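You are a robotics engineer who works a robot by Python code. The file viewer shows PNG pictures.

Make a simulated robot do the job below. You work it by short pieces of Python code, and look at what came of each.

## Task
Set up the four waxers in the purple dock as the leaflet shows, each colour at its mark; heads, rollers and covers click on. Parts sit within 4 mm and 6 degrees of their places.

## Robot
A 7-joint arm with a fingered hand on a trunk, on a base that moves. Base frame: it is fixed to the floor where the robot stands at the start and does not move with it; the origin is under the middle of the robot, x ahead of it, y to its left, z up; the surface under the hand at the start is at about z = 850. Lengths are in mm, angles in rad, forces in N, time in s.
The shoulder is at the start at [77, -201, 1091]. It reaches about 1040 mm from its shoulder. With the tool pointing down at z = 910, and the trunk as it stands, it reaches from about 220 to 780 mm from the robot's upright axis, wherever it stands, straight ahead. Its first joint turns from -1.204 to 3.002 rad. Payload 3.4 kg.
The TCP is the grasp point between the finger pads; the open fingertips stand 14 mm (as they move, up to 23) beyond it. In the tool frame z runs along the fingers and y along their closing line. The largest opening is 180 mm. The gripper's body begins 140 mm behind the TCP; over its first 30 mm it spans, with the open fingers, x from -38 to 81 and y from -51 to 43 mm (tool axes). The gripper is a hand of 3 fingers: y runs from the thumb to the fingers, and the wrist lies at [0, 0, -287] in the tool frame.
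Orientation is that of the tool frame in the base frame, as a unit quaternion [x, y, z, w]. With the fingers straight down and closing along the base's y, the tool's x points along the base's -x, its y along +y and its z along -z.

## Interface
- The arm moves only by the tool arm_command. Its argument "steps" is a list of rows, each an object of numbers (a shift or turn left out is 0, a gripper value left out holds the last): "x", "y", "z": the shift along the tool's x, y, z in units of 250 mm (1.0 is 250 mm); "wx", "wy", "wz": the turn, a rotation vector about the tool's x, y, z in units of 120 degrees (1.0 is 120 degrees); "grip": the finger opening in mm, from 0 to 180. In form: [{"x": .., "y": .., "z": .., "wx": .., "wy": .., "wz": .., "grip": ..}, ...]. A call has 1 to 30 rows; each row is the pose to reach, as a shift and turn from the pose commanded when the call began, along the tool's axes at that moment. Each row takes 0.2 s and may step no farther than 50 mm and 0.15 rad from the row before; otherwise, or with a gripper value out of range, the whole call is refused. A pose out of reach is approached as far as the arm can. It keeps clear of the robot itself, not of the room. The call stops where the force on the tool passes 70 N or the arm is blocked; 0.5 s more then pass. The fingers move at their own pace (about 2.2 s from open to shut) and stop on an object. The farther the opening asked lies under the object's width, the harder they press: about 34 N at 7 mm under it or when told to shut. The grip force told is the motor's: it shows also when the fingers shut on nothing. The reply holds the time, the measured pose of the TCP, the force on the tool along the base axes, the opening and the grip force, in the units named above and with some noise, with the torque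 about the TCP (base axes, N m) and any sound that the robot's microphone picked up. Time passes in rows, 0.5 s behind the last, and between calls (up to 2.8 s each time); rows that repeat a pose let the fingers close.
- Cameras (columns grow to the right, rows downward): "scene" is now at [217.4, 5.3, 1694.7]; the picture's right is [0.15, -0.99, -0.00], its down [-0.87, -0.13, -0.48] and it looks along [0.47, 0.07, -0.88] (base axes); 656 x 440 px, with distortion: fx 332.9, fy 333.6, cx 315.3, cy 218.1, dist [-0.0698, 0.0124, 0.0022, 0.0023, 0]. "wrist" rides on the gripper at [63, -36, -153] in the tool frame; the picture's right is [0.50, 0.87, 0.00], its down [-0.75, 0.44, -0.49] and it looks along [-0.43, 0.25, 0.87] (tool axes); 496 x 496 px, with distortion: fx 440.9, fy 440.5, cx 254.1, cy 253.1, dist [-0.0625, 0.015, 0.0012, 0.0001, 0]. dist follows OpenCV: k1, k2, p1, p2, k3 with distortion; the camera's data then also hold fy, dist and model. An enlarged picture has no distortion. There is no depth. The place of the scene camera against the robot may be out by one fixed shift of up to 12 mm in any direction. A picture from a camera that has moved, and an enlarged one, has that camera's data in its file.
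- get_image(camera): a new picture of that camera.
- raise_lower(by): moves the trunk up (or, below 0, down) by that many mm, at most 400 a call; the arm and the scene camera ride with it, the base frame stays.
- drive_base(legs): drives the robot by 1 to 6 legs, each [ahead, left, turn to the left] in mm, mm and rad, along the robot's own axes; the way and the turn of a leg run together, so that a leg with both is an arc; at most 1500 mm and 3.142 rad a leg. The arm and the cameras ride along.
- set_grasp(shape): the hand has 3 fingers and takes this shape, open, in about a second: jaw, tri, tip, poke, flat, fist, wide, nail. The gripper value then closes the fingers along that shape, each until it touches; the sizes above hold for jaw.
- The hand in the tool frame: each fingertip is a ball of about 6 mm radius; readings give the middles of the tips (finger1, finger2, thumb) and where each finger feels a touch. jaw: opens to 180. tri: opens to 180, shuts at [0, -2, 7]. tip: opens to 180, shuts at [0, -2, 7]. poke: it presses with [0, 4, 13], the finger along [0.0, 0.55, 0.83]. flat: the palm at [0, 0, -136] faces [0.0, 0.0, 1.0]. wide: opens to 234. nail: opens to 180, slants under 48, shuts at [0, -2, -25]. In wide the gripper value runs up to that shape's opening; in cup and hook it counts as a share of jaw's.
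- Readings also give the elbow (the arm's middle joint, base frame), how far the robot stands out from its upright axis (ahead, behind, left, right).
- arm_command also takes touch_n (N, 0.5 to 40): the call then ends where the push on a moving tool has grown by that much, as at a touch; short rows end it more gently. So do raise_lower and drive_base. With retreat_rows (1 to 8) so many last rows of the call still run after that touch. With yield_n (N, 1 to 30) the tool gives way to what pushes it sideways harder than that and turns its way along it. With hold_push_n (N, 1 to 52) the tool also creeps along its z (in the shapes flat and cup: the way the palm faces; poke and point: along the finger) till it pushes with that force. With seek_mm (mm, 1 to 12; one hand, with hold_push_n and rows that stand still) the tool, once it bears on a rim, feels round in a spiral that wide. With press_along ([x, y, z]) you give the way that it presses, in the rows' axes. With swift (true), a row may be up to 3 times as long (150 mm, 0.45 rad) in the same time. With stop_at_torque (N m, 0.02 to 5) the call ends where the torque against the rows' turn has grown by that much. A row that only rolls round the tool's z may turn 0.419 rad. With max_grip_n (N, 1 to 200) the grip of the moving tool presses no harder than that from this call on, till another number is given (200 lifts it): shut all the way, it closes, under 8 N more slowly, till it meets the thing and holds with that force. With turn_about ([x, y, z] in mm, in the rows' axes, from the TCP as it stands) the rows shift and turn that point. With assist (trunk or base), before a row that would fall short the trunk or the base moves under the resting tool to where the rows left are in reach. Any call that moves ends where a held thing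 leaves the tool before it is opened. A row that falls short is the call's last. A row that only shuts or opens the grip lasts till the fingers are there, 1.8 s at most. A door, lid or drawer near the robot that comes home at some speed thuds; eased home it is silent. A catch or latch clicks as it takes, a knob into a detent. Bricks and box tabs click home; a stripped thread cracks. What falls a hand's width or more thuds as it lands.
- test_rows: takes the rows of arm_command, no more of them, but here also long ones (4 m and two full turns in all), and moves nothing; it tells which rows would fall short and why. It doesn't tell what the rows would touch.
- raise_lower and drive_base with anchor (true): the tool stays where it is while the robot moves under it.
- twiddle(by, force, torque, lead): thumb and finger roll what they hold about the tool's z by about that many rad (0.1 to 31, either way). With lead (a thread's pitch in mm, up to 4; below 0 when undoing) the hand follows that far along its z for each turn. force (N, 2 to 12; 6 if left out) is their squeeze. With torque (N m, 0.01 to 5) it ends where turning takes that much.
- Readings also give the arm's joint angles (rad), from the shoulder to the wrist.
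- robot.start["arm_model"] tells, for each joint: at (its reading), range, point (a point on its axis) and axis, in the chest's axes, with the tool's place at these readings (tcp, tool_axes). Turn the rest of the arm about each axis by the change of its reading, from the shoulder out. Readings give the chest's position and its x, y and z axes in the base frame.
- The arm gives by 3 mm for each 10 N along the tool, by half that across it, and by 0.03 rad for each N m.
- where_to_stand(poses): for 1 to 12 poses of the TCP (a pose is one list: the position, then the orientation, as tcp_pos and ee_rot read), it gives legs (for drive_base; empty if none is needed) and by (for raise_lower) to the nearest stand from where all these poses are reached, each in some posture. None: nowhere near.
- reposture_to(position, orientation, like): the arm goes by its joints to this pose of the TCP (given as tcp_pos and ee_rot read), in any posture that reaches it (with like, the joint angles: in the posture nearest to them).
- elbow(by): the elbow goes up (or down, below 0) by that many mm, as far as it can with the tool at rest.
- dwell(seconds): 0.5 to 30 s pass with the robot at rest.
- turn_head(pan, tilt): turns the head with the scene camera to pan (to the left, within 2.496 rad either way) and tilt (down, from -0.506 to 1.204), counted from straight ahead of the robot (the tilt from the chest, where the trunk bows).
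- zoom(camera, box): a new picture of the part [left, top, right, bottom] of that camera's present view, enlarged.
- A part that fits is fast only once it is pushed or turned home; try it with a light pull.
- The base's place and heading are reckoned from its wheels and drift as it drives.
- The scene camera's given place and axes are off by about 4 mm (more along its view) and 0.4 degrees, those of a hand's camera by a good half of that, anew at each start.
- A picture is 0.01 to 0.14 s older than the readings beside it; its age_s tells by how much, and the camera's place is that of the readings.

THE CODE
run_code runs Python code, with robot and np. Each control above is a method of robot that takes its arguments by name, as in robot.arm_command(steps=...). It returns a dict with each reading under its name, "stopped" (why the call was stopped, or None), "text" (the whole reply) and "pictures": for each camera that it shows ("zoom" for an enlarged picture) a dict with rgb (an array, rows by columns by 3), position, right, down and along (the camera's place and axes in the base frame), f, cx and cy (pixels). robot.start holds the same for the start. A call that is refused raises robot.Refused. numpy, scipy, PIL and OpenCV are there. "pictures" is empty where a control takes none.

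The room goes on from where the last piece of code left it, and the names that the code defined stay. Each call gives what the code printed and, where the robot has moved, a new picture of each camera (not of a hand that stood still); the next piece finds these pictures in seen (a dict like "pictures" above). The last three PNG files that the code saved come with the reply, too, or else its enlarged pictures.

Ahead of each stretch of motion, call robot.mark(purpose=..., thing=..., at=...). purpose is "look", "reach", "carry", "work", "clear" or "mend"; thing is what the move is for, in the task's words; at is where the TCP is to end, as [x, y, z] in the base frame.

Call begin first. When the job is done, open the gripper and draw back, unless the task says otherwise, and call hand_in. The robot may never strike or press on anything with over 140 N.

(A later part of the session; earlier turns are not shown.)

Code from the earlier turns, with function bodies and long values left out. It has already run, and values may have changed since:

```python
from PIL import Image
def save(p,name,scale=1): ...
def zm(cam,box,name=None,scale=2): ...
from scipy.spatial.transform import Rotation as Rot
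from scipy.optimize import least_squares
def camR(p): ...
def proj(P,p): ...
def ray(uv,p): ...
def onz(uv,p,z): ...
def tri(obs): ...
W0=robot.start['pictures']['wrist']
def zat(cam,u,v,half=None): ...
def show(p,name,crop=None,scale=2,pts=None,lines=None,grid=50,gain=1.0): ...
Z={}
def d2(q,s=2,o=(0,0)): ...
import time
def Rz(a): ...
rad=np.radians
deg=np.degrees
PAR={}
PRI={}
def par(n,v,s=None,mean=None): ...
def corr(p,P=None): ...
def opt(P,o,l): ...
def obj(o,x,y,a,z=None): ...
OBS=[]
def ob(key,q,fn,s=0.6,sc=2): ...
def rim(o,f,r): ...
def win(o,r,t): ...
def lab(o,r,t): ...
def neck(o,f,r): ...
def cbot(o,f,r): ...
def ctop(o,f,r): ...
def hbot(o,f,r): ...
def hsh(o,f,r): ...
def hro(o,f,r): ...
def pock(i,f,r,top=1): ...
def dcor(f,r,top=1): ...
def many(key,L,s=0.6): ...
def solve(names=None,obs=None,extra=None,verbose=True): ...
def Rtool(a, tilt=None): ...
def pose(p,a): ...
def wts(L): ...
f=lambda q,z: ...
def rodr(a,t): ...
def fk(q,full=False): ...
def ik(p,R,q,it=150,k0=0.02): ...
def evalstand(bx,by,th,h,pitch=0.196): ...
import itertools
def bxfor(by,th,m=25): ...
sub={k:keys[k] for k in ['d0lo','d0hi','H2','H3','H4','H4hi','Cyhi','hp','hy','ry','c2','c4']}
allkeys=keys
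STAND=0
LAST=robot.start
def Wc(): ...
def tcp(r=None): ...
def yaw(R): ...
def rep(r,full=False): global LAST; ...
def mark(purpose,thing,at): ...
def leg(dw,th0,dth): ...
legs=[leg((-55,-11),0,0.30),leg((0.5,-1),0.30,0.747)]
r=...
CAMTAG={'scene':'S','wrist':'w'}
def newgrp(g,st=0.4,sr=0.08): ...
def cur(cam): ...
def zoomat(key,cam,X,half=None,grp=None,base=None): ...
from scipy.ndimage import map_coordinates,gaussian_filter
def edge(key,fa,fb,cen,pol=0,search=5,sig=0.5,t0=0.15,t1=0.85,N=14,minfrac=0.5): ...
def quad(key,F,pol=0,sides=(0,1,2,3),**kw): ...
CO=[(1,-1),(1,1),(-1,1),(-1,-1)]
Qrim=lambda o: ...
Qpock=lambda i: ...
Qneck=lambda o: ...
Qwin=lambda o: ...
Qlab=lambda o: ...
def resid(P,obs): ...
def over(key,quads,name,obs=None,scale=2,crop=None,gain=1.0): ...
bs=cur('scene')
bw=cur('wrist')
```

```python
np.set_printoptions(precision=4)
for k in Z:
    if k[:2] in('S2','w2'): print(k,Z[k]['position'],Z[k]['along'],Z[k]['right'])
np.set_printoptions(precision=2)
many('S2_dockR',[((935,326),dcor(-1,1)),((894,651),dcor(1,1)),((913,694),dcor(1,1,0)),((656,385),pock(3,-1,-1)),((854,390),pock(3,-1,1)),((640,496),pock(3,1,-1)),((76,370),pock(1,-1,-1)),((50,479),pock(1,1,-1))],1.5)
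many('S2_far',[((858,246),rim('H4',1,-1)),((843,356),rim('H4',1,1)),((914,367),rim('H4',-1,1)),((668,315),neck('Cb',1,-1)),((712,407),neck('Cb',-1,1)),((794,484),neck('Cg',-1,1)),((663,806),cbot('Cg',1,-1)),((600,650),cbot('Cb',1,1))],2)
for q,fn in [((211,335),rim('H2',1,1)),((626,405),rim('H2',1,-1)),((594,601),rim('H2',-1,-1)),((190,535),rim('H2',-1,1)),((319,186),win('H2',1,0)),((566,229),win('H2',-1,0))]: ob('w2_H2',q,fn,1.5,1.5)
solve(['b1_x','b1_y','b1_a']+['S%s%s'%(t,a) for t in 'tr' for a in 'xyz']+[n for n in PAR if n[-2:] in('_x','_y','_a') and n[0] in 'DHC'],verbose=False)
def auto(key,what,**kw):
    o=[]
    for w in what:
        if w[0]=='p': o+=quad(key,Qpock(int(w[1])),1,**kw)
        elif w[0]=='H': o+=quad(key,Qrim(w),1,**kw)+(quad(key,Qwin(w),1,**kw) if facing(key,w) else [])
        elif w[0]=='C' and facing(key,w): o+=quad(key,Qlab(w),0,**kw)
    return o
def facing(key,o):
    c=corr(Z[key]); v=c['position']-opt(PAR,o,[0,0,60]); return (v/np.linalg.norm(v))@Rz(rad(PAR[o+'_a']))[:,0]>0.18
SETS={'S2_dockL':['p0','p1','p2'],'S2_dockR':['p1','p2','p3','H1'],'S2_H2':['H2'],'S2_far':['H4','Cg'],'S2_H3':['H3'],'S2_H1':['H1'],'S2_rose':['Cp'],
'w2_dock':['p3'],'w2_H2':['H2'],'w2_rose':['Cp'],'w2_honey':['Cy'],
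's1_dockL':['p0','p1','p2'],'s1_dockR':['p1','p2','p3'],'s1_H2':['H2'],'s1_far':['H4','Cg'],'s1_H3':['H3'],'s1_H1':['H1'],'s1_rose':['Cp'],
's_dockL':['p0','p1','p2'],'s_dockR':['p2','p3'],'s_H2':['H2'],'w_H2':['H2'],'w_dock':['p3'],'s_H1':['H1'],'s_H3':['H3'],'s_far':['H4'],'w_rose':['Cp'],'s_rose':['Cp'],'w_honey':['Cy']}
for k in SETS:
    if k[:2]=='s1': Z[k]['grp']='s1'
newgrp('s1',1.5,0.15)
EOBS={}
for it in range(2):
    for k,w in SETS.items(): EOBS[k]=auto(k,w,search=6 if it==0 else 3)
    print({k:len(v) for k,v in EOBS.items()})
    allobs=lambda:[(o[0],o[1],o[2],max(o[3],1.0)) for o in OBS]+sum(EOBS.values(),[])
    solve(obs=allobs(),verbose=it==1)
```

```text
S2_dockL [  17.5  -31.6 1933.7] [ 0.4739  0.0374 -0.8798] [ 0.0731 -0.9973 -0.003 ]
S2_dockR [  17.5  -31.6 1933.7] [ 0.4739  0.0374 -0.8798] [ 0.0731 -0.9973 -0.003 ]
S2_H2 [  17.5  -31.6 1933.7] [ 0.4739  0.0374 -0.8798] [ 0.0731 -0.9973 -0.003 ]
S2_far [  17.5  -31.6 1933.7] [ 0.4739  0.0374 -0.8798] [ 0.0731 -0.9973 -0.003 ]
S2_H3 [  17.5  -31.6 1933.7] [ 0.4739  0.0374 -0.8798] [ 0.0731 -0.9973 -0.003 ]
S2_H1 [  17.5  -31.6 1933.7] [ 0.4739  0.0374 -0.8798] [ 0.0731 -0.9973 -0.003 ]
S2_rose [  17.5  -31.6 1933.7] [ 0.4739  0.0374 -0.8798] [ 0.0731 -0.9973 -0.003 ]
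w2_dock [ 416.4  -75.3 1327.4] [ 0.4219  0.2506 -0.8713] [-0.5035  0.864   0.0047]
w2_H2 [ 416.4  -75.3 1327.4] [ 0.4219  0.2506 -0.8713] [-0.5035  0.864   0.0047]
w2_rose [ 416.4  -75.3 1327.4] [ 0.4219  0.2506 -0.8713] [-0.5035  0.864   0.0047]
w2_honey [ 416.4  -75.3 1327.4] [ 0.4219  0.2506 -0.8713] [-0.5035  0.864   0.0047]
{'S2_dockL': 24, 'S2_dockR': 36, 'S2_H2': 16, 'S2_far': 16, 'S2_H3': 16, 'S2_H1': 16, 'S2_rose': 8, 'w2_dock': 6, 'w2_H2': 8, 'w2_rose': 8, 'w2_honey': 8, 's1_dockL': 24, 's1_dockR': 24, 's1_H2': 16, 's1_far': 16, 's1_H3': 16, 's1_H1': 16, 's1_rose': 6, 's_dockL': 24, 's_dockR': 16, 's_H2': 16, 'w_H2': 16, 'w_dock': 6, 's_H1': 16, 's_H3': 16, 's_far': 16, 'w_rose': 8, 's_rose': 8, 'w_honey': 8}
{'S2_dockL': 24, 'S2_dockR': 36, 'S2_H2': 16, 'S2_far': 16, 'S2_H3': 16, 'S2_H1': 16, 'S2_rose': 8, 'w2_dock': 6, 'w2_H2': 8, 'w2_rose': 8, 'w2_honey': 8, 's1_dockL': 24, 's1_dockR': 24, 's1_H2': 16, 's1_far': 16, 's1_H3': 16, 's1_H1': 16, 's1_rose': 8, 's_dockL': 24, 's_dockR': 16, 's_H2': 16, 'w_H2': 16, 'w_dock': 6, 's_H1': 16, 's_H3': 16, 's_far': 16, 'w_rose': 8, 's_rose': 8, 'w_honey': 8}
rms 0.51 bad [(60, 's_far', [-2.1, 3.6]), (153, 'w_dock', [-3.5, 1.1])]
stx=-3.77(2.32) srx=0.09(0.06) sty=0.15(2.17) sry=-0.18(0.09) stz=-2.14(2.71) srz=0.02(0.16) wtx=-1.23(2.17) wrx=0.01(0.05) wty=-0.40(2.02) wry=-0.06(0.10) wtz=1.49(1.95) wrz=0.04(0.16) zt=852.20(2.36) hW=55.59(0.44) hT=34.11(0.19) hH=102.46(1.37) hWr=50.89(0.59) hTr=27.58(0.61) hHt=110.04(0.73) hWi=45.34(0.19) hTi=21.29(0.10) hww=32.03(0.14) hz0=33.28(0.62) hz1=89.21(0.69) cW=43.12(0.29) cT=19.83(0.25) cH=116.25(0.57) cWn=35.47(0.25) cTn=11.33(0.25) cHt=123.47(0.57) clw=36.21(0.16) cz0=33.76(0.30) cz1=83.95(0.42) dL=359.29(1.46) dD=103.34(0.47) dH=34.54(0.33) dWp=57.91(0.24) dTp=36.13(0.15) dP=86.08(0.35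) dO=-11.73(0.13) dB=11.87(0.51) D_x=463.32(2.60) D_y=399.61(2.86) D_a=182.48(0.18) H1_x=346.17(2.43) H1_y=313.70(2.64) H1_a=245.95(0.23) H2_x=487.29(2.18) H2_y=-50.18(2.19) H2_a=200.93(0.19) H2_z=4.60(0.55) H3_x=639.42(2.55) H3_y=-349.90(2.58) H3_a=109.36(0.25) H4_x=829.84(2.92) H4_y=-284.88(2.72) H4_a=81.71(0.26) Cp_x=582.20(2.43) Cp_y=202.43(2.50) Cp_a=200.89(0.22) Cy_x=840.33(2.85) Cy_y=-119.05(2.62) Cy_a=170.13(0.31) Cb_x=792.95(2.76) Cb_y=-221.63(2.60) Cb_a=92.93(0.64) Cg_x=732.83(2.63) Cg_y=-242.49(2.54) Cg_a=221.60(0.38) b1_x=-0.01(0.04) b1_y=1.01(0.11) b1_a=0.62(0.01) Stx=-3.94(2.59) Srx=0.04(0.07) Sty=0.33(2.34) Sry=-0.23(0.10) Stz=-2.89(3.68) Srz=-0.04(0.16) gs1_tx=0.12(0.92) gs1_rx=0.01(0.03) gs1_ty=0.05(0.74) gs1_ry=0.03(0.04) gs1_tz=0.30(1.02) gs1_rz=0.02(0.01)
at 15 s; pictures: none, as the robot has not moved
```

```python
from scipy.spatial.transform import Slerp
from scipy.ndimage import gaussian_filter1d
def torows(poses,ref=None):
    p0,R0=tcp() if ref is None else ref; rows=[]
    for it in poses:
        p,R=it[0],it[1]
        d=R0.T@(np.asarray(p)-p0)/250; w=Rot.from_matrix(R0.T@R).as_rotvec()/rad(120)
        row=dict(x=float(d[0]),y=float(d[1]),z=float(d[2]),wx=float(w[0]),wy=float(w[1]),wz=float(w[2]))
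        if len(it)>2 and it[2] is not None: row['grip']=float(it[2])
        rows.append(row)
    return rows
def plan(way,vmax=46,wmax=0.135,rnd=25,ease=True,start=None,hold=0):
    # way: list of (pos, R or yaw or None, grip or None); rounded corners, eased ends
    p0,R0=tcp() if start is None else start
    Ps=[p0];Rs=[R0];G=[None]
    for w in way:
        Ps.append(np.array(w[0],float)); r=w[1]
        Rs.append(Rs[-1] if r is None else (Rtool(r) if np.isscalar(r) else r)); G.append(w[2] if len(w)>2 else None)
    L=[max(np.linalg.norm(Ps[i+1]-Ps[i])/vmax,np.linalg.norm(Rot.from_matrix(Rs[i].T@Rs[i+1]).as_rotvec())/wmax,1e-3) for i in range(len(way))]
    S=np.r_[0,np.cumsum(L)]; tot=S[-1]
    ss=np.linspace(0,tot,max(50,int(tot*40)))
    X=np.stack([np.interp(ss,S,np.array(Ps)[:,k]) for k in range(3)],1)
    rv=[np.zeros(3)]
    for R in Rs[1:]:
        v=Rot.from_matrix(R0.T@R).as_rotvec(); n=np.linalg.norm(v)
        if n>1e-6:
            v2=v*(1-2*np.pi/n)
            if np.linalg.norm(v2-rv[-1])<np.linalg.norm(v-rv[-1]): v=v2
        rv.append(v)
    V=np.stack([np.interp(ss,S,np.array(rv)[:,k]) for k in range(3)],1)
    Y=np.c_[X,V]
    if rnd and len(way)>1:
        sg=rnd/vmax/2/(ss[1]-ss[0]); m=min(int(4*sg)+1,len(Y)-1)
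        Yp=np.r_[2*Y[0]-Y[m:0:-1],Y,2*Y[-1]-Y[-2:-m-2:-1]]; Y=gaussian_filter1d(Yp,sg,axis=0,mode='nearest')[m:m+len(Y)]; Y[-1]=np.r_[X[-1],V[-1]]
    if ease and tot>1.2:
        n=int(np.ceil(tot+1.3)); w=np.ones(n); w[0]=0.5; w[-1]=0.35
        if n>3: w[-2]=0.85
    else: n=max(1,int(np.ceil(tot))); w=np.ones(n)
    s=np.cumsum(w)/w.sum()*tot; out=[]
    for si in s:
        y=np.array([np.interp(si,ss,Y[:,k]) for k in range(6)]); seg=min(np.searchsorted(S,si-1e-9),len(way))
        out.append((y[:3],R0@Rot.from_rotvec(y[3:]).as_matrix(),G[max(seg,1)]))
    return out+[out[-1]]*hold
def test(poses):
    try: return robot.test_rows(steps=torows(poses[:30]))['text']
    except robot.Refused as e: return 'REFUSED '+str(e)
def run(poses,full=False,**kw):
    ref=None
    while poses:
        n=len(poses) if len(poses)<=30 else min(30,(len(poses)+1)//2); part=poses[:n]; poses=poses[n:]
        r=robot.arm_command(steps=torows(part,ref),**kw); ref=(part[-1][0],part[-1][1])
        if r['stopped'] or not poses: break
    rep(r,full); print('   err',tcp()[0]-part[-1][0],deg(Rot.from_matrix(tcp()[1]@part[-1][1].T).as_rotvec())); return r
def nvec(a): return np.array([np.cos(rad(a)),np.sin(rad(a)),0])
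def gpos(o,d,z): return np.array([PAR[o+'_x'],PAR[o+'_y'],z])+d*nvec(PAR[o+'_a'])
pp=plan([(gpos('H2',7.7,1015),PAR['H2_a'],80)]); print(len(pp),test(pp))
mark('reach','waxer body (heater) on the tray',gpos('H2',7.7,960))
r=run(pp,True)
```

```text
16 every row is in reach
fingertips at the last pose, as now bent (base frame): [[462.0, -147.0, 1010.0], [403.0, 9.0, 1010.0], [567.0, -18.0, 1011.0]]
time_s: 19.1
tcp_pos: [477.3, -50.7, 1017.3]
ee_rot: [0.823, -0.568, 0.0, -0.003]
force: [-0.1, -1.2, 0.1]
ft_torque: [0.0, 0.01, 0.03]
grip_width: 80.4
gripper_force: 0.1
shape: jaw
fingertips: [[39.9, 22.1, 7.2], [-40.1, 24.1, 8.5], [0.1, -46.8, 6.9]]
joint angles: [1.538, 2.028, -1.602, 2.178, -1.6, 1.501, 0.841]
elbow: [373.9, -391.9, 1333.5]
joints allow a turn about the tool's z of: [2.094, -3.84]
trunk travel left (down, up): [-434.0, 109.0]
robot x, y, heading: [-49.6, -9.3, 1.053]
stands out: [298.0, 288.0, 262.0, 632.0]
chest position: [-44.0, -13.8, 1326.9]
chest axes: [[0.4957, 0.8684, -0.0073], [-0.8684, 0.4958, 0.0062], [0.009, 0.0032, 1.0]]
head pan, tilt: [-0.979, 1.07]
   err [-2.8   2.23  2.3 ] [ 0.28 -0.19 -0.15]
at 19 s; pictures: scene, wrist
```

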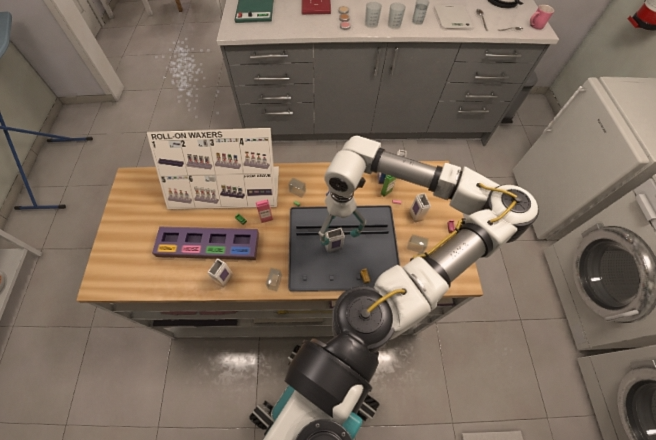

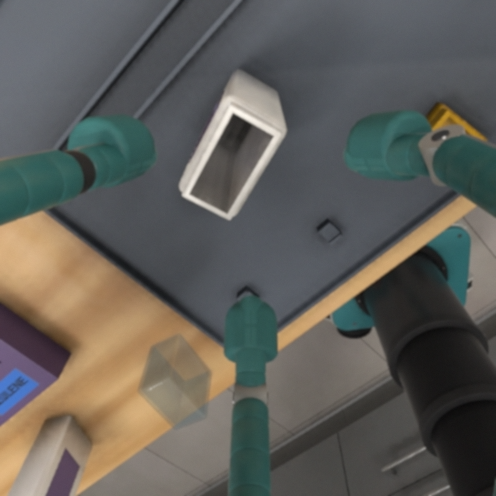

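```python
bw=cur('wrist'); bs=cur('scene'); Z['w3_full']=bw; bw['tcp']=tcp(); newgrp('w3'); bw['grp']='w3'
print(tcp()[1].T@(bw['position']-tcp()[0]), tcp()[1].T@camR(bw))
zoomat('w3_H2','wrist',opt(PAR,'H2',[0,0,90]),85,'w3',bw)
p,R=tcp(); tips=np.array(LAST['fingertips'])
def circ(c,X,r):
    v=X-c['position']; v/=np.linalg.norm(v); a=np.cross(v,[0.3,0.5,0.8]); a/=np.linalg.norm(a); b=np.cross(v,a)
    uv=proj([X+r*(np.cos(t)*a+np.sin(t)*b) for t in np.linspace(0,2*np.pi,25)],c); return [(uv[i],uv[i+1]) for i in range(24)]
ims=[]
for i,tp in enumerate(tips):
    z=zoomat('w3_t%d'%i,'wrist',p+R@(tp-[0,0,8]),50,'w3',bw); z['tip']=p+R@tp
    ims.append(show(z,None,scale=1,lines=circ(corr(z),p+R@tp,6.0),gain=1.8))
Image.fromarray(np.hstack(ims)).save('b.png')
over('w3_H2',[Qrim('H2')],'a.png',scale=1.5)
zoomat('S3_hand','scene',p-[0,0,20],None,None,bs)
z=Z['S3_hand']; show(z,'c.png',lines=sum([circ(corr(z),p+R@tp,6.0) for tp in tips],[]))
```

```text
[  64.98  -36.12 -152.75] [[ 0.5  -0.75 -0.43]
 [ 0.87  0.43  0.25]
 [-0.   -0.49  0.87]]
at 19 s; pictures: b.png, a.png, c.png
```

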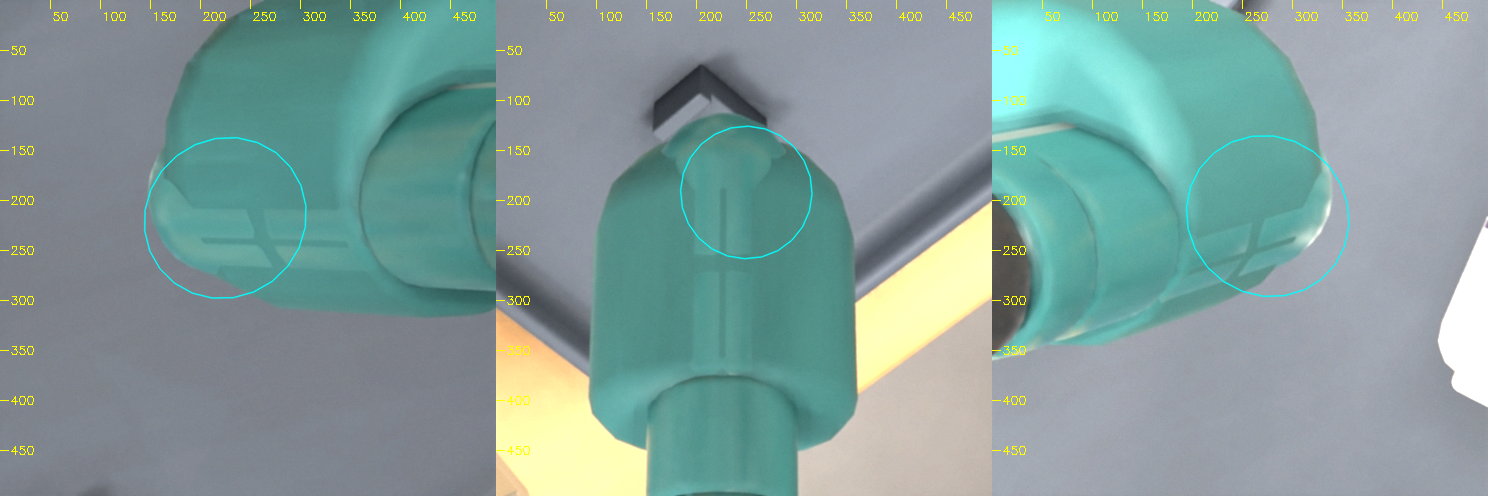

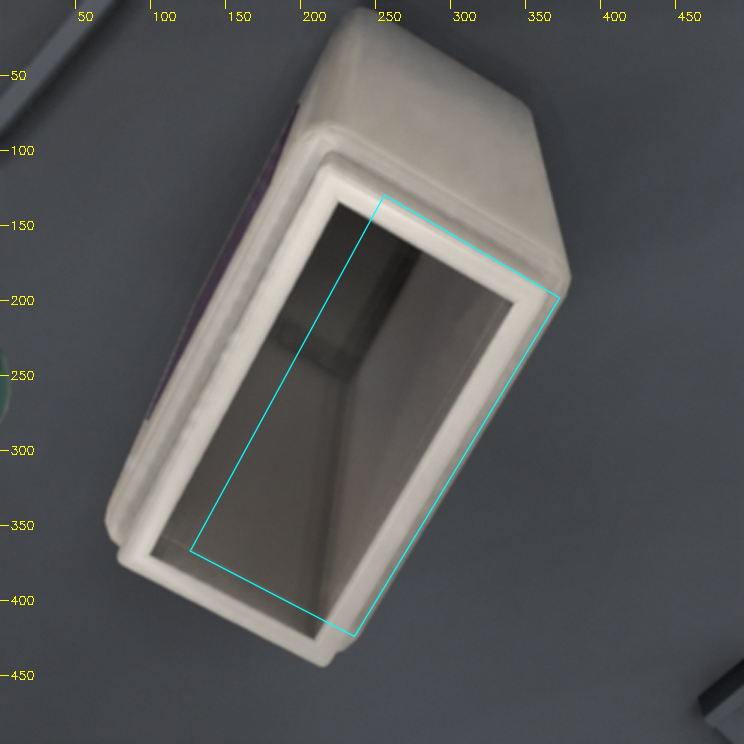

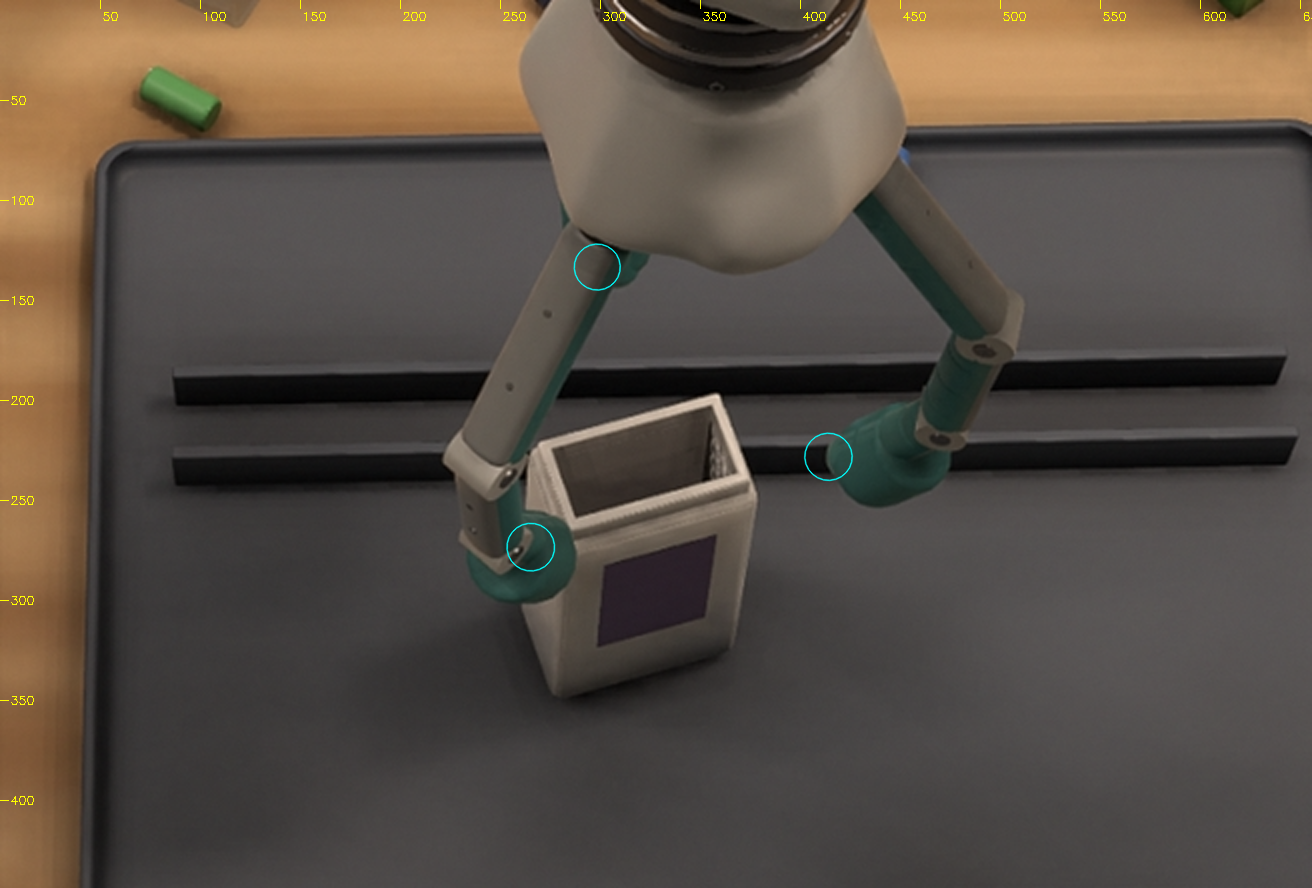

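```python
r=robot.get_image(camera='wrist'); print(r.keys()); print(r['text'])
np.set_printoptions(precision=4)
print(r['pictures']['wrist']['position'],seen['wrist']['position'],bw['position'])
print(LAST['pictures'].keys()); 
for k,v in LAST['pictures'].items(): print(k,v['position'],v['age_s'])
R=camR(bw); print(tcp()[1].T@R); print(Rot.from_quat(robot.start['ee_rot']).as_matrix().T@camR(W0))
np.set_printoptions(precision=2)
print(robot.test_rows(steps=[{'x':0}])['text'])
```

```text
dict_keys(['stopped', 'text', 'taken', 'pictures'])
taken
[ 533.6  -99.4 1170. ] [ 533.6  -99.4 1170. ] [ 533.6  -99.4 1170. ]
dict_keys([])
[[ 0.5006 -0.7532 -0.4267]
 [ 0.8657  0.4341  0.2493]
 [-0.0025 -0.4942  0.8693]]
[[ 0.4997 -0.7533 -0.4276]
 [ 0.8662  0.4342  0.2473]
 [-0.0006 -0.494   0.8695]]
every row is in reach
fingertips at the last pose, as now bent (base frame): [[470.0, -97.0, 1010.0], [441.0, -23.0, 1009.0], [521.0, -35.0, 1010.0]]
at 19 s; pictures: scene, wrist
```

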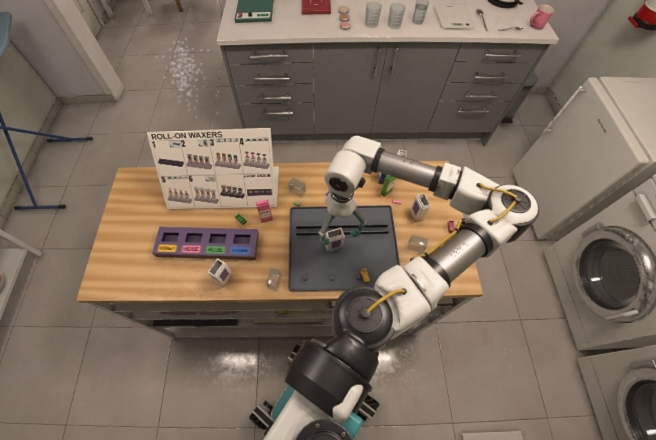

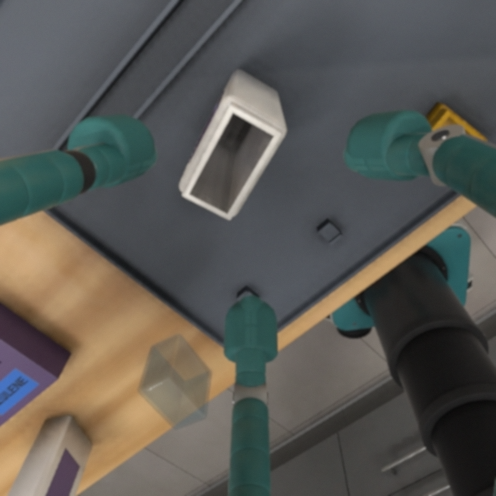

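```python
MP=np.array([63.,-36.2,-153.]); 
MR=Rot.from_matrix([tcp()[1].T@camR(bw),Rot.from_quat(robot.start['ee_rot']).as_matrix().T@camR(W0)]).mean().as_matrix()
def toolof(p,P=None):
    P=PAR if P is None else P
    Q=dict(P); 
    for a in 'xyz': Q['wt'+a]=0; Q['wr'+a]=0
    c=corr(p,Q); R=camR(c)@MR.T
    return c['position']-R@MP,R
def tipob(key,uv,tp,s=8): OBS.append((key,np.array(uv,float),lambda P:(lambda T:T[0]+T[1]@np.array(tp))(toolof(Z[key],P)),s))
tipob('w3_t0',(222,197),tips[0]);tipob('w3_t1',(228,176),tips[1]);tipob('w3_t2',(268,196),tips[2])
tipob('w_thumb',(250,(90+72)/2),[-82.6,48.4,7.4],6)
for q,fn in [((339,202),rim('H2',-1,1)),((514,303),rim('H2',1,1)),((314,640),rim('H2',1,-1)),((149,554),rim('H2',-1,-1))]: ob('w3_H2',q,fn,1.0,1.5)
for a in 'xyz': PRI['gw3_t'+a]=(0,1.0); PRI['gw3_r'+a]=(0,0.1)
newgrp('w0',1.0,0.1); newgrp('w2',1.0,0.1)
for k in Z:
    if k[:2]=='w_': Z[k]['grp']='w0'
    if k[:3]=='w2_': Z[k]['grp']='w2'
def solve(names=None,obs=None,extra=None,verbose=True,only=None):
    obs=allobs() if obs is None else obs
    names=list(PAR) if names is None else names
    def f(x):
        P=dict(PAR); P.update(zip(names,x))
        r=[resid(P,obs).ravel(),[(P[n]-PRI[n][0])/PRI[n][1] for n in names if n in PRI]]
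        if extra: r.append(extra(P))
        return np.concatenate(r)
    def jac(x):
        f0=f(x); return np.stack([(f(x+1e-3*e)-f0)/1e-3 for e in np.eye(len(x))],1)
    s=least_squares(f,np.array([PAR[n] for n in names]),jac=jac,loss='soft_l1',f_scale=2,x_scale='jac',max_nfev=12,ftol=1e-5)
    PAR.update(zip(names,map(float,s.x)))
    sd=np.sqrt(np.diag(np.linalg.inv(s.jac.T@s.jac+1e-6*np.eye(len(names)))))
    r=resid(PAR,obs)
    if verbose:
        print('n',len(obs),'rms',np.sqrt((r**2).mean()).round(2),'bad',[(i,obs[i][0],r[i].round(1).tolist()) for i in range(len(obs)) if np.abs(r[i]).max()>3][:12])
        print(' '.join('%s=%.2f(%.2f)'%(n,PAR[n],e) for n,e in zip(names,sd) if only is None or n.startswith(only)))
t=time.time(); solve(verbose=False)
EOBS['w3_H2']=quad('w3_H2',Qrim('H2'),1,search=4); EOBS['w2_H2']=auto('w2_H2',['H2'],search=5)
solve(); print(time.time()-t)
print(toolof(Z['w3_full'])[0],tcp()[0])
```

```text
n 624 rms 0.48 bad [(60, 's_far', [-2.1, 3.5]), (153, 'w_dock', [-3.8, 1.2])]
stx=-5.26(1.49) srx=0.09(0.06) sty=0.95(1.30) sry=-0.25(0.09) stz=-3.14(2.16) srz=-0.11(0.16) wtx=0.71(0.48) wrx=-0.01(0.08) wty=-0.36(0.43) wry=0.05(0.11) wtz=1.60(0.98) wrz=-0.09(0.15) zt=851.44(1.72) hW=55.69(0.43) hT=34.20(0.18) hH=102.49(1.37) hWr=50.98(0.59) hTr=27.63(0.61) hHt=110.09(0.71) hWi=45.40(0.17) hTi=21.33(0.09) hww=32.09(0.13) hz0=33.23(0.62) hz1=89.25(0.68) cW=43.19(0.28) cT=19.83(0.24) cH=116.49(0.54) cWn=35.52(0.24) cTn=11.34(0.25) cHt=123.71(0.52) clw=36.27(0.14) cz0=33.72(0.29) cz1=84.00(0.39) dL=359.83(1.32) dD=103.51(0.43) dH=34.52(0.33) dWp=58.01(0.22) dTp=36.19(0.14) dP=86.22(0.31) dO=-11.77(0.13) dB=11.80(0.51) D_x=462.04(1.65) D_y=402.71(1.86) D_a=182.62(0.18) H1_x=344.94(1.48) H1_y=316.41(1.63) H1_a=246.09(0.23) H2_x=487.22(0.84) H2_y=-47.73(0.80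) H2_a=201.07(0.19) H2_z=4.48(0.54) H3_x=640.26(1.44) H3_y=-347.58(1.38) H3_a=109.50(0.25) H4_x=830.84(1.76) H4_y=-281.99(1.57) H4_a=81.85(0.26) Cp_x=581.59(1.23) Cp_y=205.51(1.31) Cp_a=201.03(0.22) Cy_x=840.88(1.62) Cy_y=-115.76(1.43) Cy_a=170.21(0.28) Cb_x=793.64(1.58) Cb_y=-218.68(1.41) Cb_a=93.06(0.64) Cg_x=733.49(1.45) Cg_y=-239.74(1.30) Cg_a=221.75(0.38) b1_x=0.68(1.34) b1_y=1.67(1.56) b1_a=0.61(0.13) Stx=-5.37(1.89) Srx=0.04(0.07) Sty=0.68(1.58) Sry=-0.30(0.10) Stz=-4.07(3.14) Srz=-0.16(0.16) gs1_tx=-0.14(0.87) gs1_rx=0.01(0.03) gs1_ty=-0.31(0.75) gs1_ry=0.03(0.04) gs1_tz=0.67(0.94) gs1_rz=0.02(0.01) gw3_tx=-0.75(0.90) gw3_rx=-0.00(0.10) gw3_ty=-0.20(0.79) gw3_ry=0.03(0.10) gw3_tz=0.22(0.72) gw3_rz=0.00(0.09) gw0_tx=0.06(0.99) gw0_rx=-0.04(0.07) gw0_ty=-0.05(0.99) gw0_ry=0.00(0.07) gw0_tz=0.11(0.64) gw0_rz=-0.01(0.10) gw2_tx=0.79(0.90) gw2_rx=0.03(0.07) gw2_ty=0.10(0.79) gw2_ry=-0.01(0.07) gw2_tz=-0.60(0.65) gw2_rz=-0.01(0.08)
57.85041880607605
[ 476.98  -52.91 1017.3 ] [ 477.3  -50.7 1017.3]
at 19 s; pictures: none, as the robot has not moved
```

```python
def fine(way,key,hold=0,run_kw={},full=False,**kw):
    # move relative to the tool pose that the wrist picture gives
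    T=toolof(Z[key]); pp=plan(way,start=T,hold=hold,**kw)
    off=T[0]-tcp()[0]
    r=robot.arm_command(steps=torows(pp,T),**run_kw); rep(r,full); print('   err',tcp()[0]+off-pp[-1][0]); return r
g=gpos('H2',7.7,953)
r=fine([(g+[0,0,40],PAR['H2_a'],68),(g,None,68)],'w3_full',vmax=25)
mark('work','grip the heater',g)
r=rep(robot.arm_command(steps=[{'grip':0},{'grip':0}],max_grip_n=20),True)
```

```text
t 20.5 p [480.7 -50.6 953.6] yaw 201.19 lean [ 0.06 -0.32] F [0.4, 0.6, -0.4] T [-0.01, 0.02, -0.03] grip 68.1 0.0 stop None {"joints allow a turn about the tool's z of": [2.094, -3.84]}
   tips [[35.1, 19.5, 6.7], [-35.0, 19.6, 7.0], [0.4, -40.1, 7.3]] q [ 1.5   1.98 -1.76  2.14 -1.7   1.34  0.85]
   err [ 0.34 -2.31  0.6 ]
time_s: 22.3
tcp_pos: [481.2, -49.3, 952.8]
ee_rot: [0.825, -0.565, 0.001, 0.002]
force: [0.2, 0.7, 0.5]
mean force: [0.18, 0.01, 0.2]
ft_torque: [-0.02, -0.01, 0.0]
grip_width: 38.3
gripper_force: 19.9
shape: jaw
fingertips: [[7.7, 11.5, 3.2], [-8.3, 12.6, 3.7], [-0.3, -28.9, 7.2]]
touch: [[8.0, 7.7, 4.2], [-7.8, 8.0, 5.0], [-0.2, -26.0, 6.6]]
joint angles: [1.503, 1.979, -1.765, 2.138, -1.696, 1.339, 0.855]
elbow: [388.3, -381.5, 1332.5]
joints allow a turn about the tool's z of: [2.094, -3.84]
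trunk travel left (down, up): [-434.0, 109.0]
robot x, y, heading: [-49.6, -9.3, 1.053]
stands out: [297.0, 288.0, 262.0, 638.0]
chest position: [-43.7, -13.7, 1326.6]
chest axes: [[0.4957, 0.8684, -0.0074], [-0.8684, 0.4958, 0.0063], [0.0092, 0.0033, 1.0]]
head pan, tilt: [-0.979, 1.07]
at 22 s; pictures: scene, wrist
```

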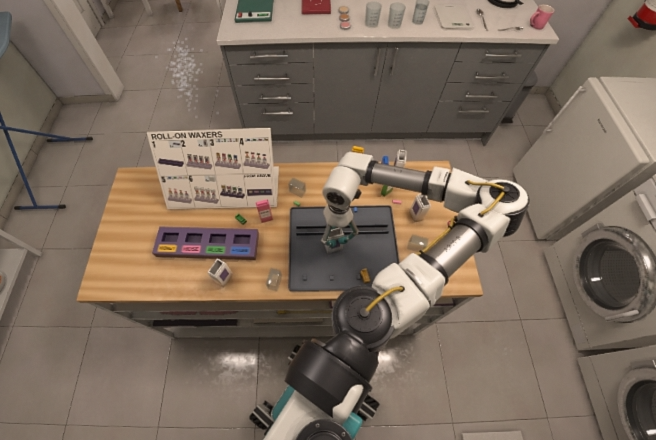

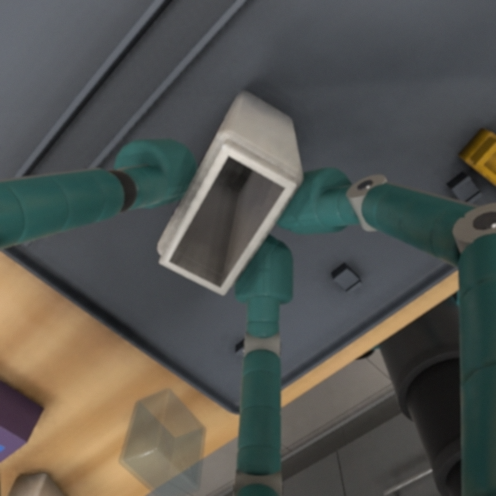

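```python
MO=np.array([[0,1,0],[1,0,0],[0,0,-1.]])
_cache={}
def oframe(P,o):
    ck=(id(P),o)
    if P is not PAR and ck in _cache and _cache[ck][0] is P: return _cache[ck][1]
    if '@' in o:
        n,key=o.split('@'); p,R=toolof(Z[key],P); R=R@MO
        out=(p+R@np.array([P[n+'_x'],P[n+'_y'],P[n+'_z']]), R@Rot.from_rotvec(rad([P[n+'_rx'],P[n+'_ry'],0])).as_matrix()@Rz(rad(P[n+'_a'])))
    else:
        R=Rz(rad(P[o+'_a']))
        if o+'_rx' in P: R=Rot.from_rotvec(rad([P[o+'_rx'],P[o+'_ry'],0])).as_matrix()@R
        out=(np.array([P[o+'_x'],P[o+'_y'],P['zt']+P.get(o+'_z',0)]),R)
    if len(_cache)>500: _cache.clear()
    _cache[ck]=(P,out); return out
def opt(P,o,l):
    p,R=oframe(P,o); return R@np.asarray(l,float)+p
def held(n,x,z,st=3,sr=2):
    par(n+'_x',x,st);par(n+'_y',0,st);par(n+'_z',z,st);par(n+'_a',0,sr*1.5);par(n+'_rx',0,sr);par(n+'_ry',0,sr)
par('hR',3,1.5); par('cR',1.5,1)
HB=lambda P:(np.array([-P['hT']/2,-P['hW']/2,0]),np.array([P['hT']/2,P['hW']/2,P['hH']]),P['hR'])
CB=lambda P:(np.array([-P['cT']/2,-P['cW']/2,0]),np.array([P['cT']/2,P['cW']/2,P['cH']]),P['cR'])
def siledges(key,o,B,top=False,bottom=True,vert=True):
    p,R=oframe(PAR,o); cam=R.T@(corr(Z[key])['position']-p); lo,hi,rb=B(PAR); E=[]
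    for ax in range(3):
        a,b=[i for i in range(3) if i!=ax]
        for sa in (0,1):
            for sb in (0,1):
                if ax==2 and not vert: continue
                if ax!=2 and ((sb==1 and not top) or (sb==0 and not bottom)): continue
                c=np.zeros(3); c[ax]=(lo[ax]+hi[ax])/2; c[a]=(lo[a]+rb,hi[a]-rb)[sa]; c[b]=(lo[b]+rb,hi[b]-rb)[sb]
                v=cam-c; v[ax]=0; D=np.linalg.norm(v); v/=D; e=np.eye(3)[ax]
                for sg in (1,-1):
                    n=sg*np.cross(e,v)*np.sqrt(1-(rb/D)**2)+v*rb/D
                    if n[a]*(2*sa-1)>=0 and n[b]*(2*sb-1)>=0:
                        def mk(end,ax=ax,a=a,b=b,sa=sa,sb=sb,n=n):
                            def fn(P):
                                lo,hi,rb=B(P); q=np.zeros(3); q[ax]=(lo[ax]+rb,hi[ax]-rb)[end]; q[a]=(lo[a]+rb,hi[a]-rb)[sa]; q[b]=(lo[b]+rb,hi[b]-rb)[sb]
                                return opt(P,o,q+rb*n)
                            return fn
                        E.append((mk(0),mk(1)))
    return E
def sil(key,o,B,search=4,sig=0.8,t0=0.1,t1=0.9,**kw):
    cen=lambda P:opt(P,o,(B(P)[0]+B(P)[1])/2)
    return sum([edge(key,a,b,cen,0,search=search,sig=sig,t0=t0,t1=t1,minfrac=0.4) for a,b in siledges(key,o,B,**kw)],[])
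def look(g,st=0.8,sr=0.08):
    global bw,bs
    bw=cur('wrist'); bs=cur('scene'); newgrp(g,st,sr); bw['grp']=g; bw['tcp']=tcp(); Z[g]=bw
    T=toolof(bw); print('cam-derived tcp',T[0],'yaw %.2f'%yaw(T[1]),'lean',deg(T[1][:2,2]),'minus reading',T[0]-tcp()[0])
def gn(g): return ['g%s_%s%s'%(g,t,a) for t in 'tr' for a in 'xyz']
def on(n): return [n+'_'+s for s in ('x','y','z','a','rx','ry') if n+'_'+s in PAR]
# calibrate outline on the standing heaters
for k,o in [('w3_H2','H2'),('w_H2','H2'),('w2_H2','H2'),('s_H2','H2'),('S2_H2','H2'),('s_H3','H3'),('S2_H3','H3'),('s_H1','H1'),('S2_H1','H1')]: EOBS[k+'_sil']=sil(k,o,HB,search=6)
for k,o in [('w_rose','Cp'),('w_honey','Cy'),('s_rose','Cp'),('S2_rose','Cp'),('S2_far','Cg'),('s1_far','Cg')]: EOBS[k+'_sil'+o]=sil(k,o,CB,search=5,top=False)
solve(['hW','hT','hR','hH','cW','cT','cR','H2_z','hHt','hz0','hz1'])
look('w4'); held('G1',-9,-97)
zoomat('w4_G','wrist',opt(PAR,'G1@w4',[0,0,80]),110,'w4',bw); zoomat('S4_G','scene',opt(PAR,'G1@w4',[0,0,60]),None,None,bs)
over('w3_H2',[Qrim('H2')]+siledges('w3_H2','H2',HB),'a.png',EOBS['w3_H2_sil'],scale=1.5)
over('w4_G',[Qrim('G1@w4')]+siledges('w4_G','G1@w4',HB),'b.png',scale=2)
over('S4_G',[Qrim('H2'),Qwin('H2')]+siledges('S4_G','H2',HB),'c.png',scale=3,crop=(200,100,460,340))
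```

```text
n 736 rms 0.63 bad [(60, 's_far', [-2.1, 3.8]), (153, 'w_dock', [-3.8, 1.2]), (660, 's_H3', [-4.7, 0.0]), (661, 's_H3', [-4.1, 0.0]), (668, 'S2_H3', [-4.9, 0.0]), (669, 'S2_H3', [-4.9, 0.0]), (684, 'S2_H1', [3.3, 0.0]), (696, 'w_rose', [4.8, 0.0]), (697, 'w_rose', [3.6, 0.0]), (701, 'w_honey', [-3.0, 0.0]), (703, 'w_honey', [-4.0, 0.0]), (711, 's_rose', [3.0, 0.0])]
hW=56.10(0.16) hT=34.09(0.07) hR=4.06(0.24) hH=102.28(1.14) cW=43.06(0.14) cT=19.82(0.05) cR=0.25(0.27) H2_z=4.47(0.09) hHt=110.09(0.06) hz0=33.08(0.17) hz1=89.10(0.15)
cam-derived tcp [482.59 -50.5  952.3 ] yaw 201.14 lean [ 0.32 -0.23] minus reading [ 1.39 -1.2  -0.5 ]
at 22 s; pictures: a.png, b.png, c.png
```

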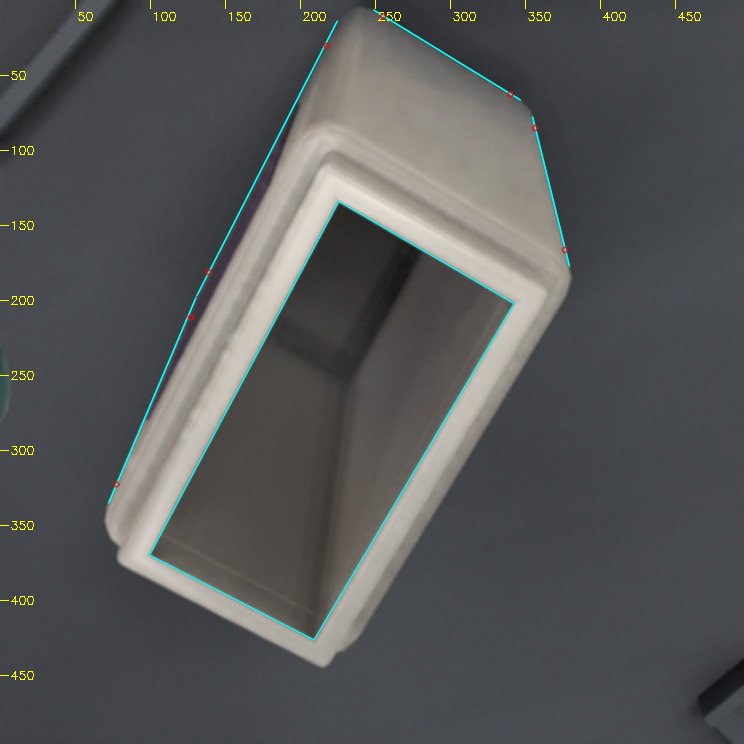

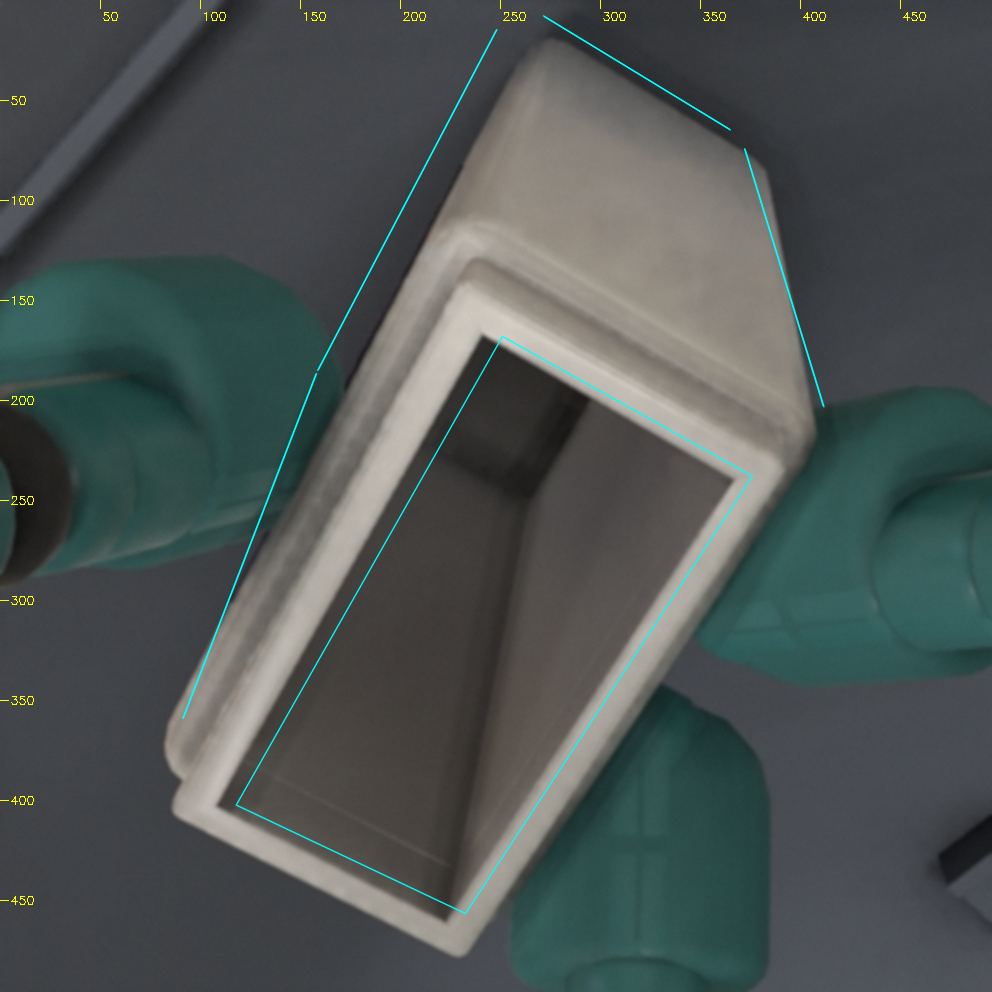

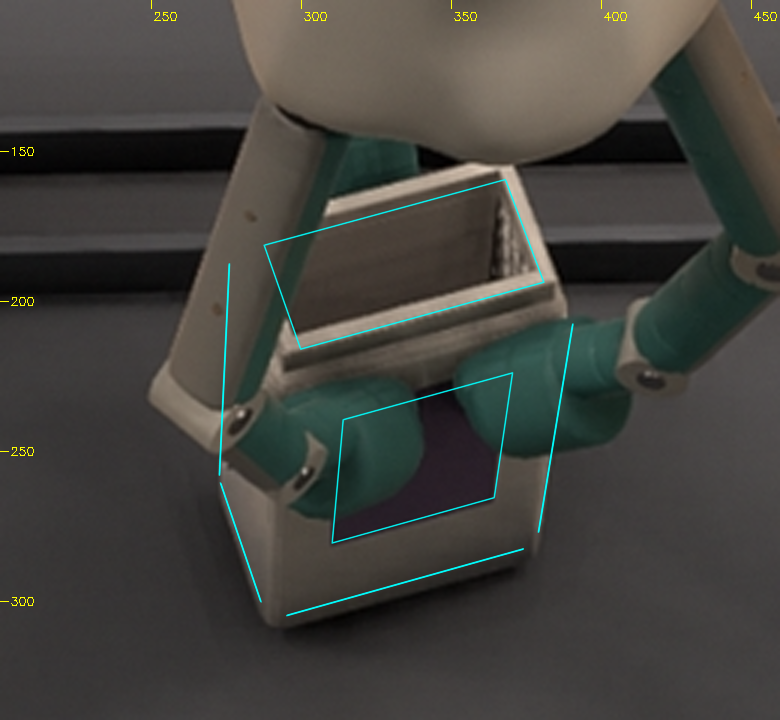

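```python
n0=len(OBS)
for q,fn in [((483,335),rim('G1@w4',-1,1)),((735,480),rim('G1@w4',1,1)),((448,922),rim('G1@w4',1,-1)),((217,806),rim('G1@w4',-1,-1)),((548,38),hbot('G1@w4',-1,1)),((764,168),hbot('G1@w4',1,1))]: ob('w4_G',q,fn,2.0)
tmp=OBS[n0:]; del OBS[n0:]
PRI['G1_rx']=(0,5);PRI['G1_ry']=(0,5)
solve(on('G1'),tmp)
for it in range(2):
    o=quad('w4_G',Qrim('G1@w4'),1,search=4)+sil('w4_G','G1@w4',HB,search=5)
    solve(on('G1'),o,verbose=it==1)
over('w4_G',[Qrim('G1@w4')]+siledges('w4_G','G1@w4',HB),'b.png',o,scale=1.5)
over('S4_G',[Qrim('G1@w4'),Qwin('G1@w4')]+siledges('S4_G','G1@w4',HB),'c.png',scale=3,crop=(230,130,430,330))
print(oframe(PAR,'G1@w4'))
```

```text
n 6 rms 0.76 bad []
G1_x=-4.91(0.48) G1_y=-1.22(0.47) G1_z=-96.15(0.82) G1_a=0.00(0.36) G1_rx=-0.31(0.25) G1_ry=-2.77(0.26)
n 16 rms 0.63 bad []
G1_x=-4.56(0.16) G1_y=-1.24(0.14) G1_z=-95.57(0.20) G1_a=0.03(0.12) G1_rx=-0.43(0.07) G1_ry=-3.08(0.09)
(array([486.94, -48.08, 856.74]), array([[-0.93,  0.36,  0.05],
       [-0.36, -0.93,  0.02],
       [ 0.05, -0.  ,  1.  ]]))
at 22 s; pictures: b.png, c.png
```

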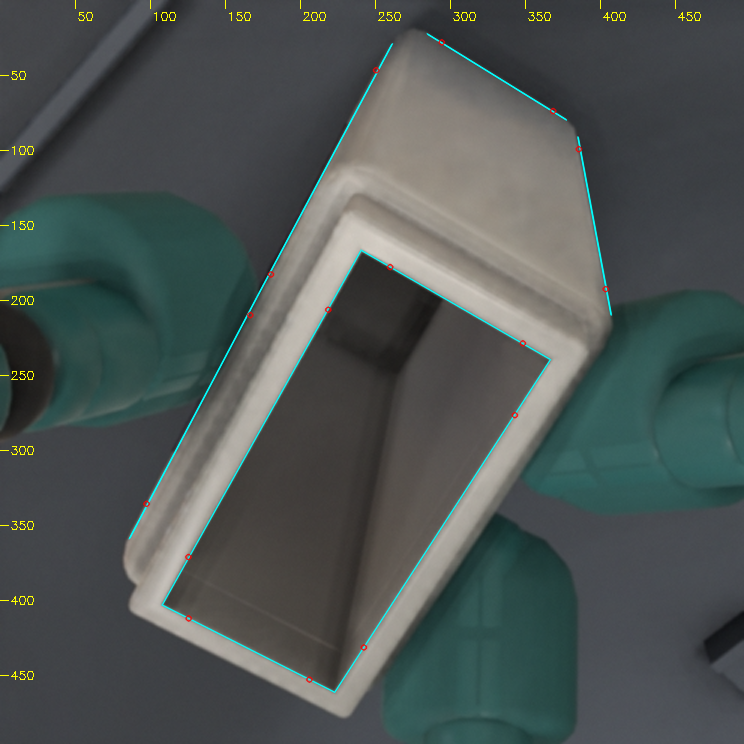

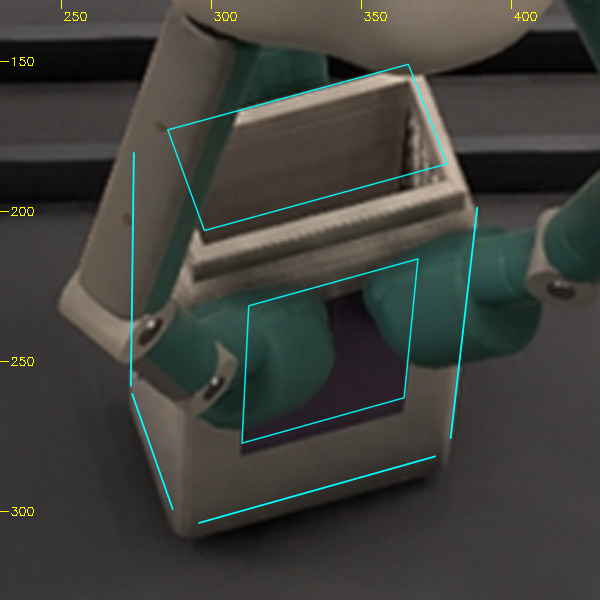

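```python
def toolfor(n,pos,Robj):
    Ri=MO@Rot.from_rotvec(rad([PAR[n+'_rx'],PAR[n+'_ry'],0])).as_matrix()@Rz(rad(PAR[n+'_a'])); pi=MO@np.array([PAR[n+'_x'],PAR[n+'_y'],PAR[n+'_z']])
    R=Robj@Ri.T; return np.asarray(pos,float)-R@pi,R
def slot(i,z): return opt(PAR,'D',[PAR['dO'],(i-1.5)*PAR['dP'],z])
RD=lambda:Rz(rad(PAR['D_a']))
p0,R0=tcp(); ph,Rh=toolfor('G1',slot(0,PAR['dH']+13),RD())
way=[(p0+[0,0,45],None),(p0+[0,40,72],None),(ph+[0,-45,28],Rh),(ph,Rh)]
pp=plan(way,rnd=40); print(len(pp),ph,test(pp))
```

```text
16 [458.23 531.48 994.15] every row is in reach
fingertips at the last pose, as now bent (base frame): [[446.0, 524.0, 991.0], [446.0, 538.0, 990.0], [487.0, 532.0, 989.0]]
at 22 s; pictures: scene, wrist
```

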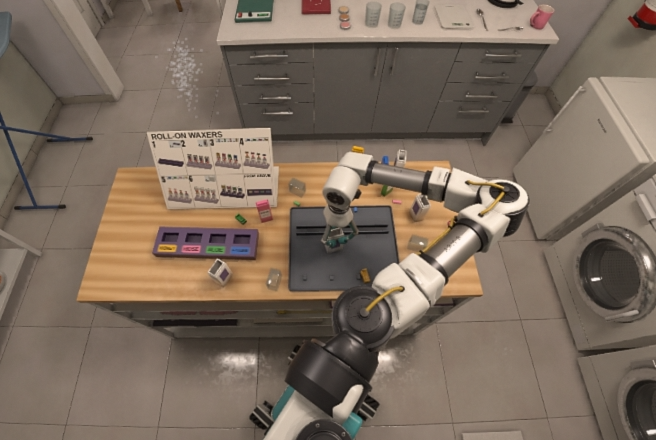

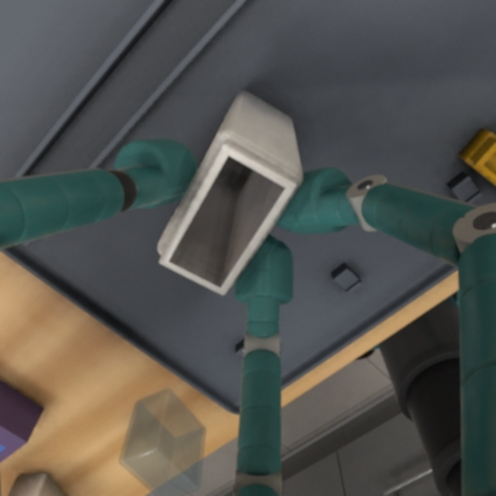

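```python
mark('carry','heater to the HONEY pocket of the purple dock',ph-[0,0,35])
r=run(pp)
look('w5')
zoomat('w5_G','wrist',opt(PAR,'G1@w5',[0,0,75]),115,'w5',bw); zoomat('w5_D','wrist',slot(0,34)+[0,-45,0],120,'w5',bw)
zoomat('S5_G','scene',slot(0,70)+[0,-60,0],None,None,bs)
over('w5_D',[Qpock(0),Qpock(1),Qrim('G1@w5')]+siledges('w5_D','G1@w5',HB),'a.png',scale=2)
over('S5_G',[Qpock(0),Qpock(1),Qpock(2),Qwin('G1@w5')]+siledges('S5_G','G1@w5',HB),'b.png',scale=2)
```

```text
t 26.9 p [459.5 531.  996. ] yaw 182.84 lean [ 3.08 -0.09] F [-0.6, -0.4, -1.1] T [0.0, 0.0, 0.02] grip 37.1 19.8 stop None {'touch': [[6.1, 6.3, 6.1], [-5.4, 5.0, 6.5], [0.1, -28.0, 6.0]], "joints allow a turn about the tool's z of": [1.571, -4.189]}
   tips [[6.0, 10.0, 3.1], [-6.1, 10.3, 2.5], [0.1, -31.3, 6.8]] q [ 1.52  0.37 -1.58  0.72 -1.64  1.51  1.36]
   err [ 1.27 -0.48  1.85] [0.19 0.01 0.26]
cam-derived tcp [460.53 530.43 995.47] yaw 182.78 lean [ 3.17 -0.28] minus reading [ 1.03 -0.57 -0.53]
at 27 s; pictures: scene, wrist, a.png, b.png
```

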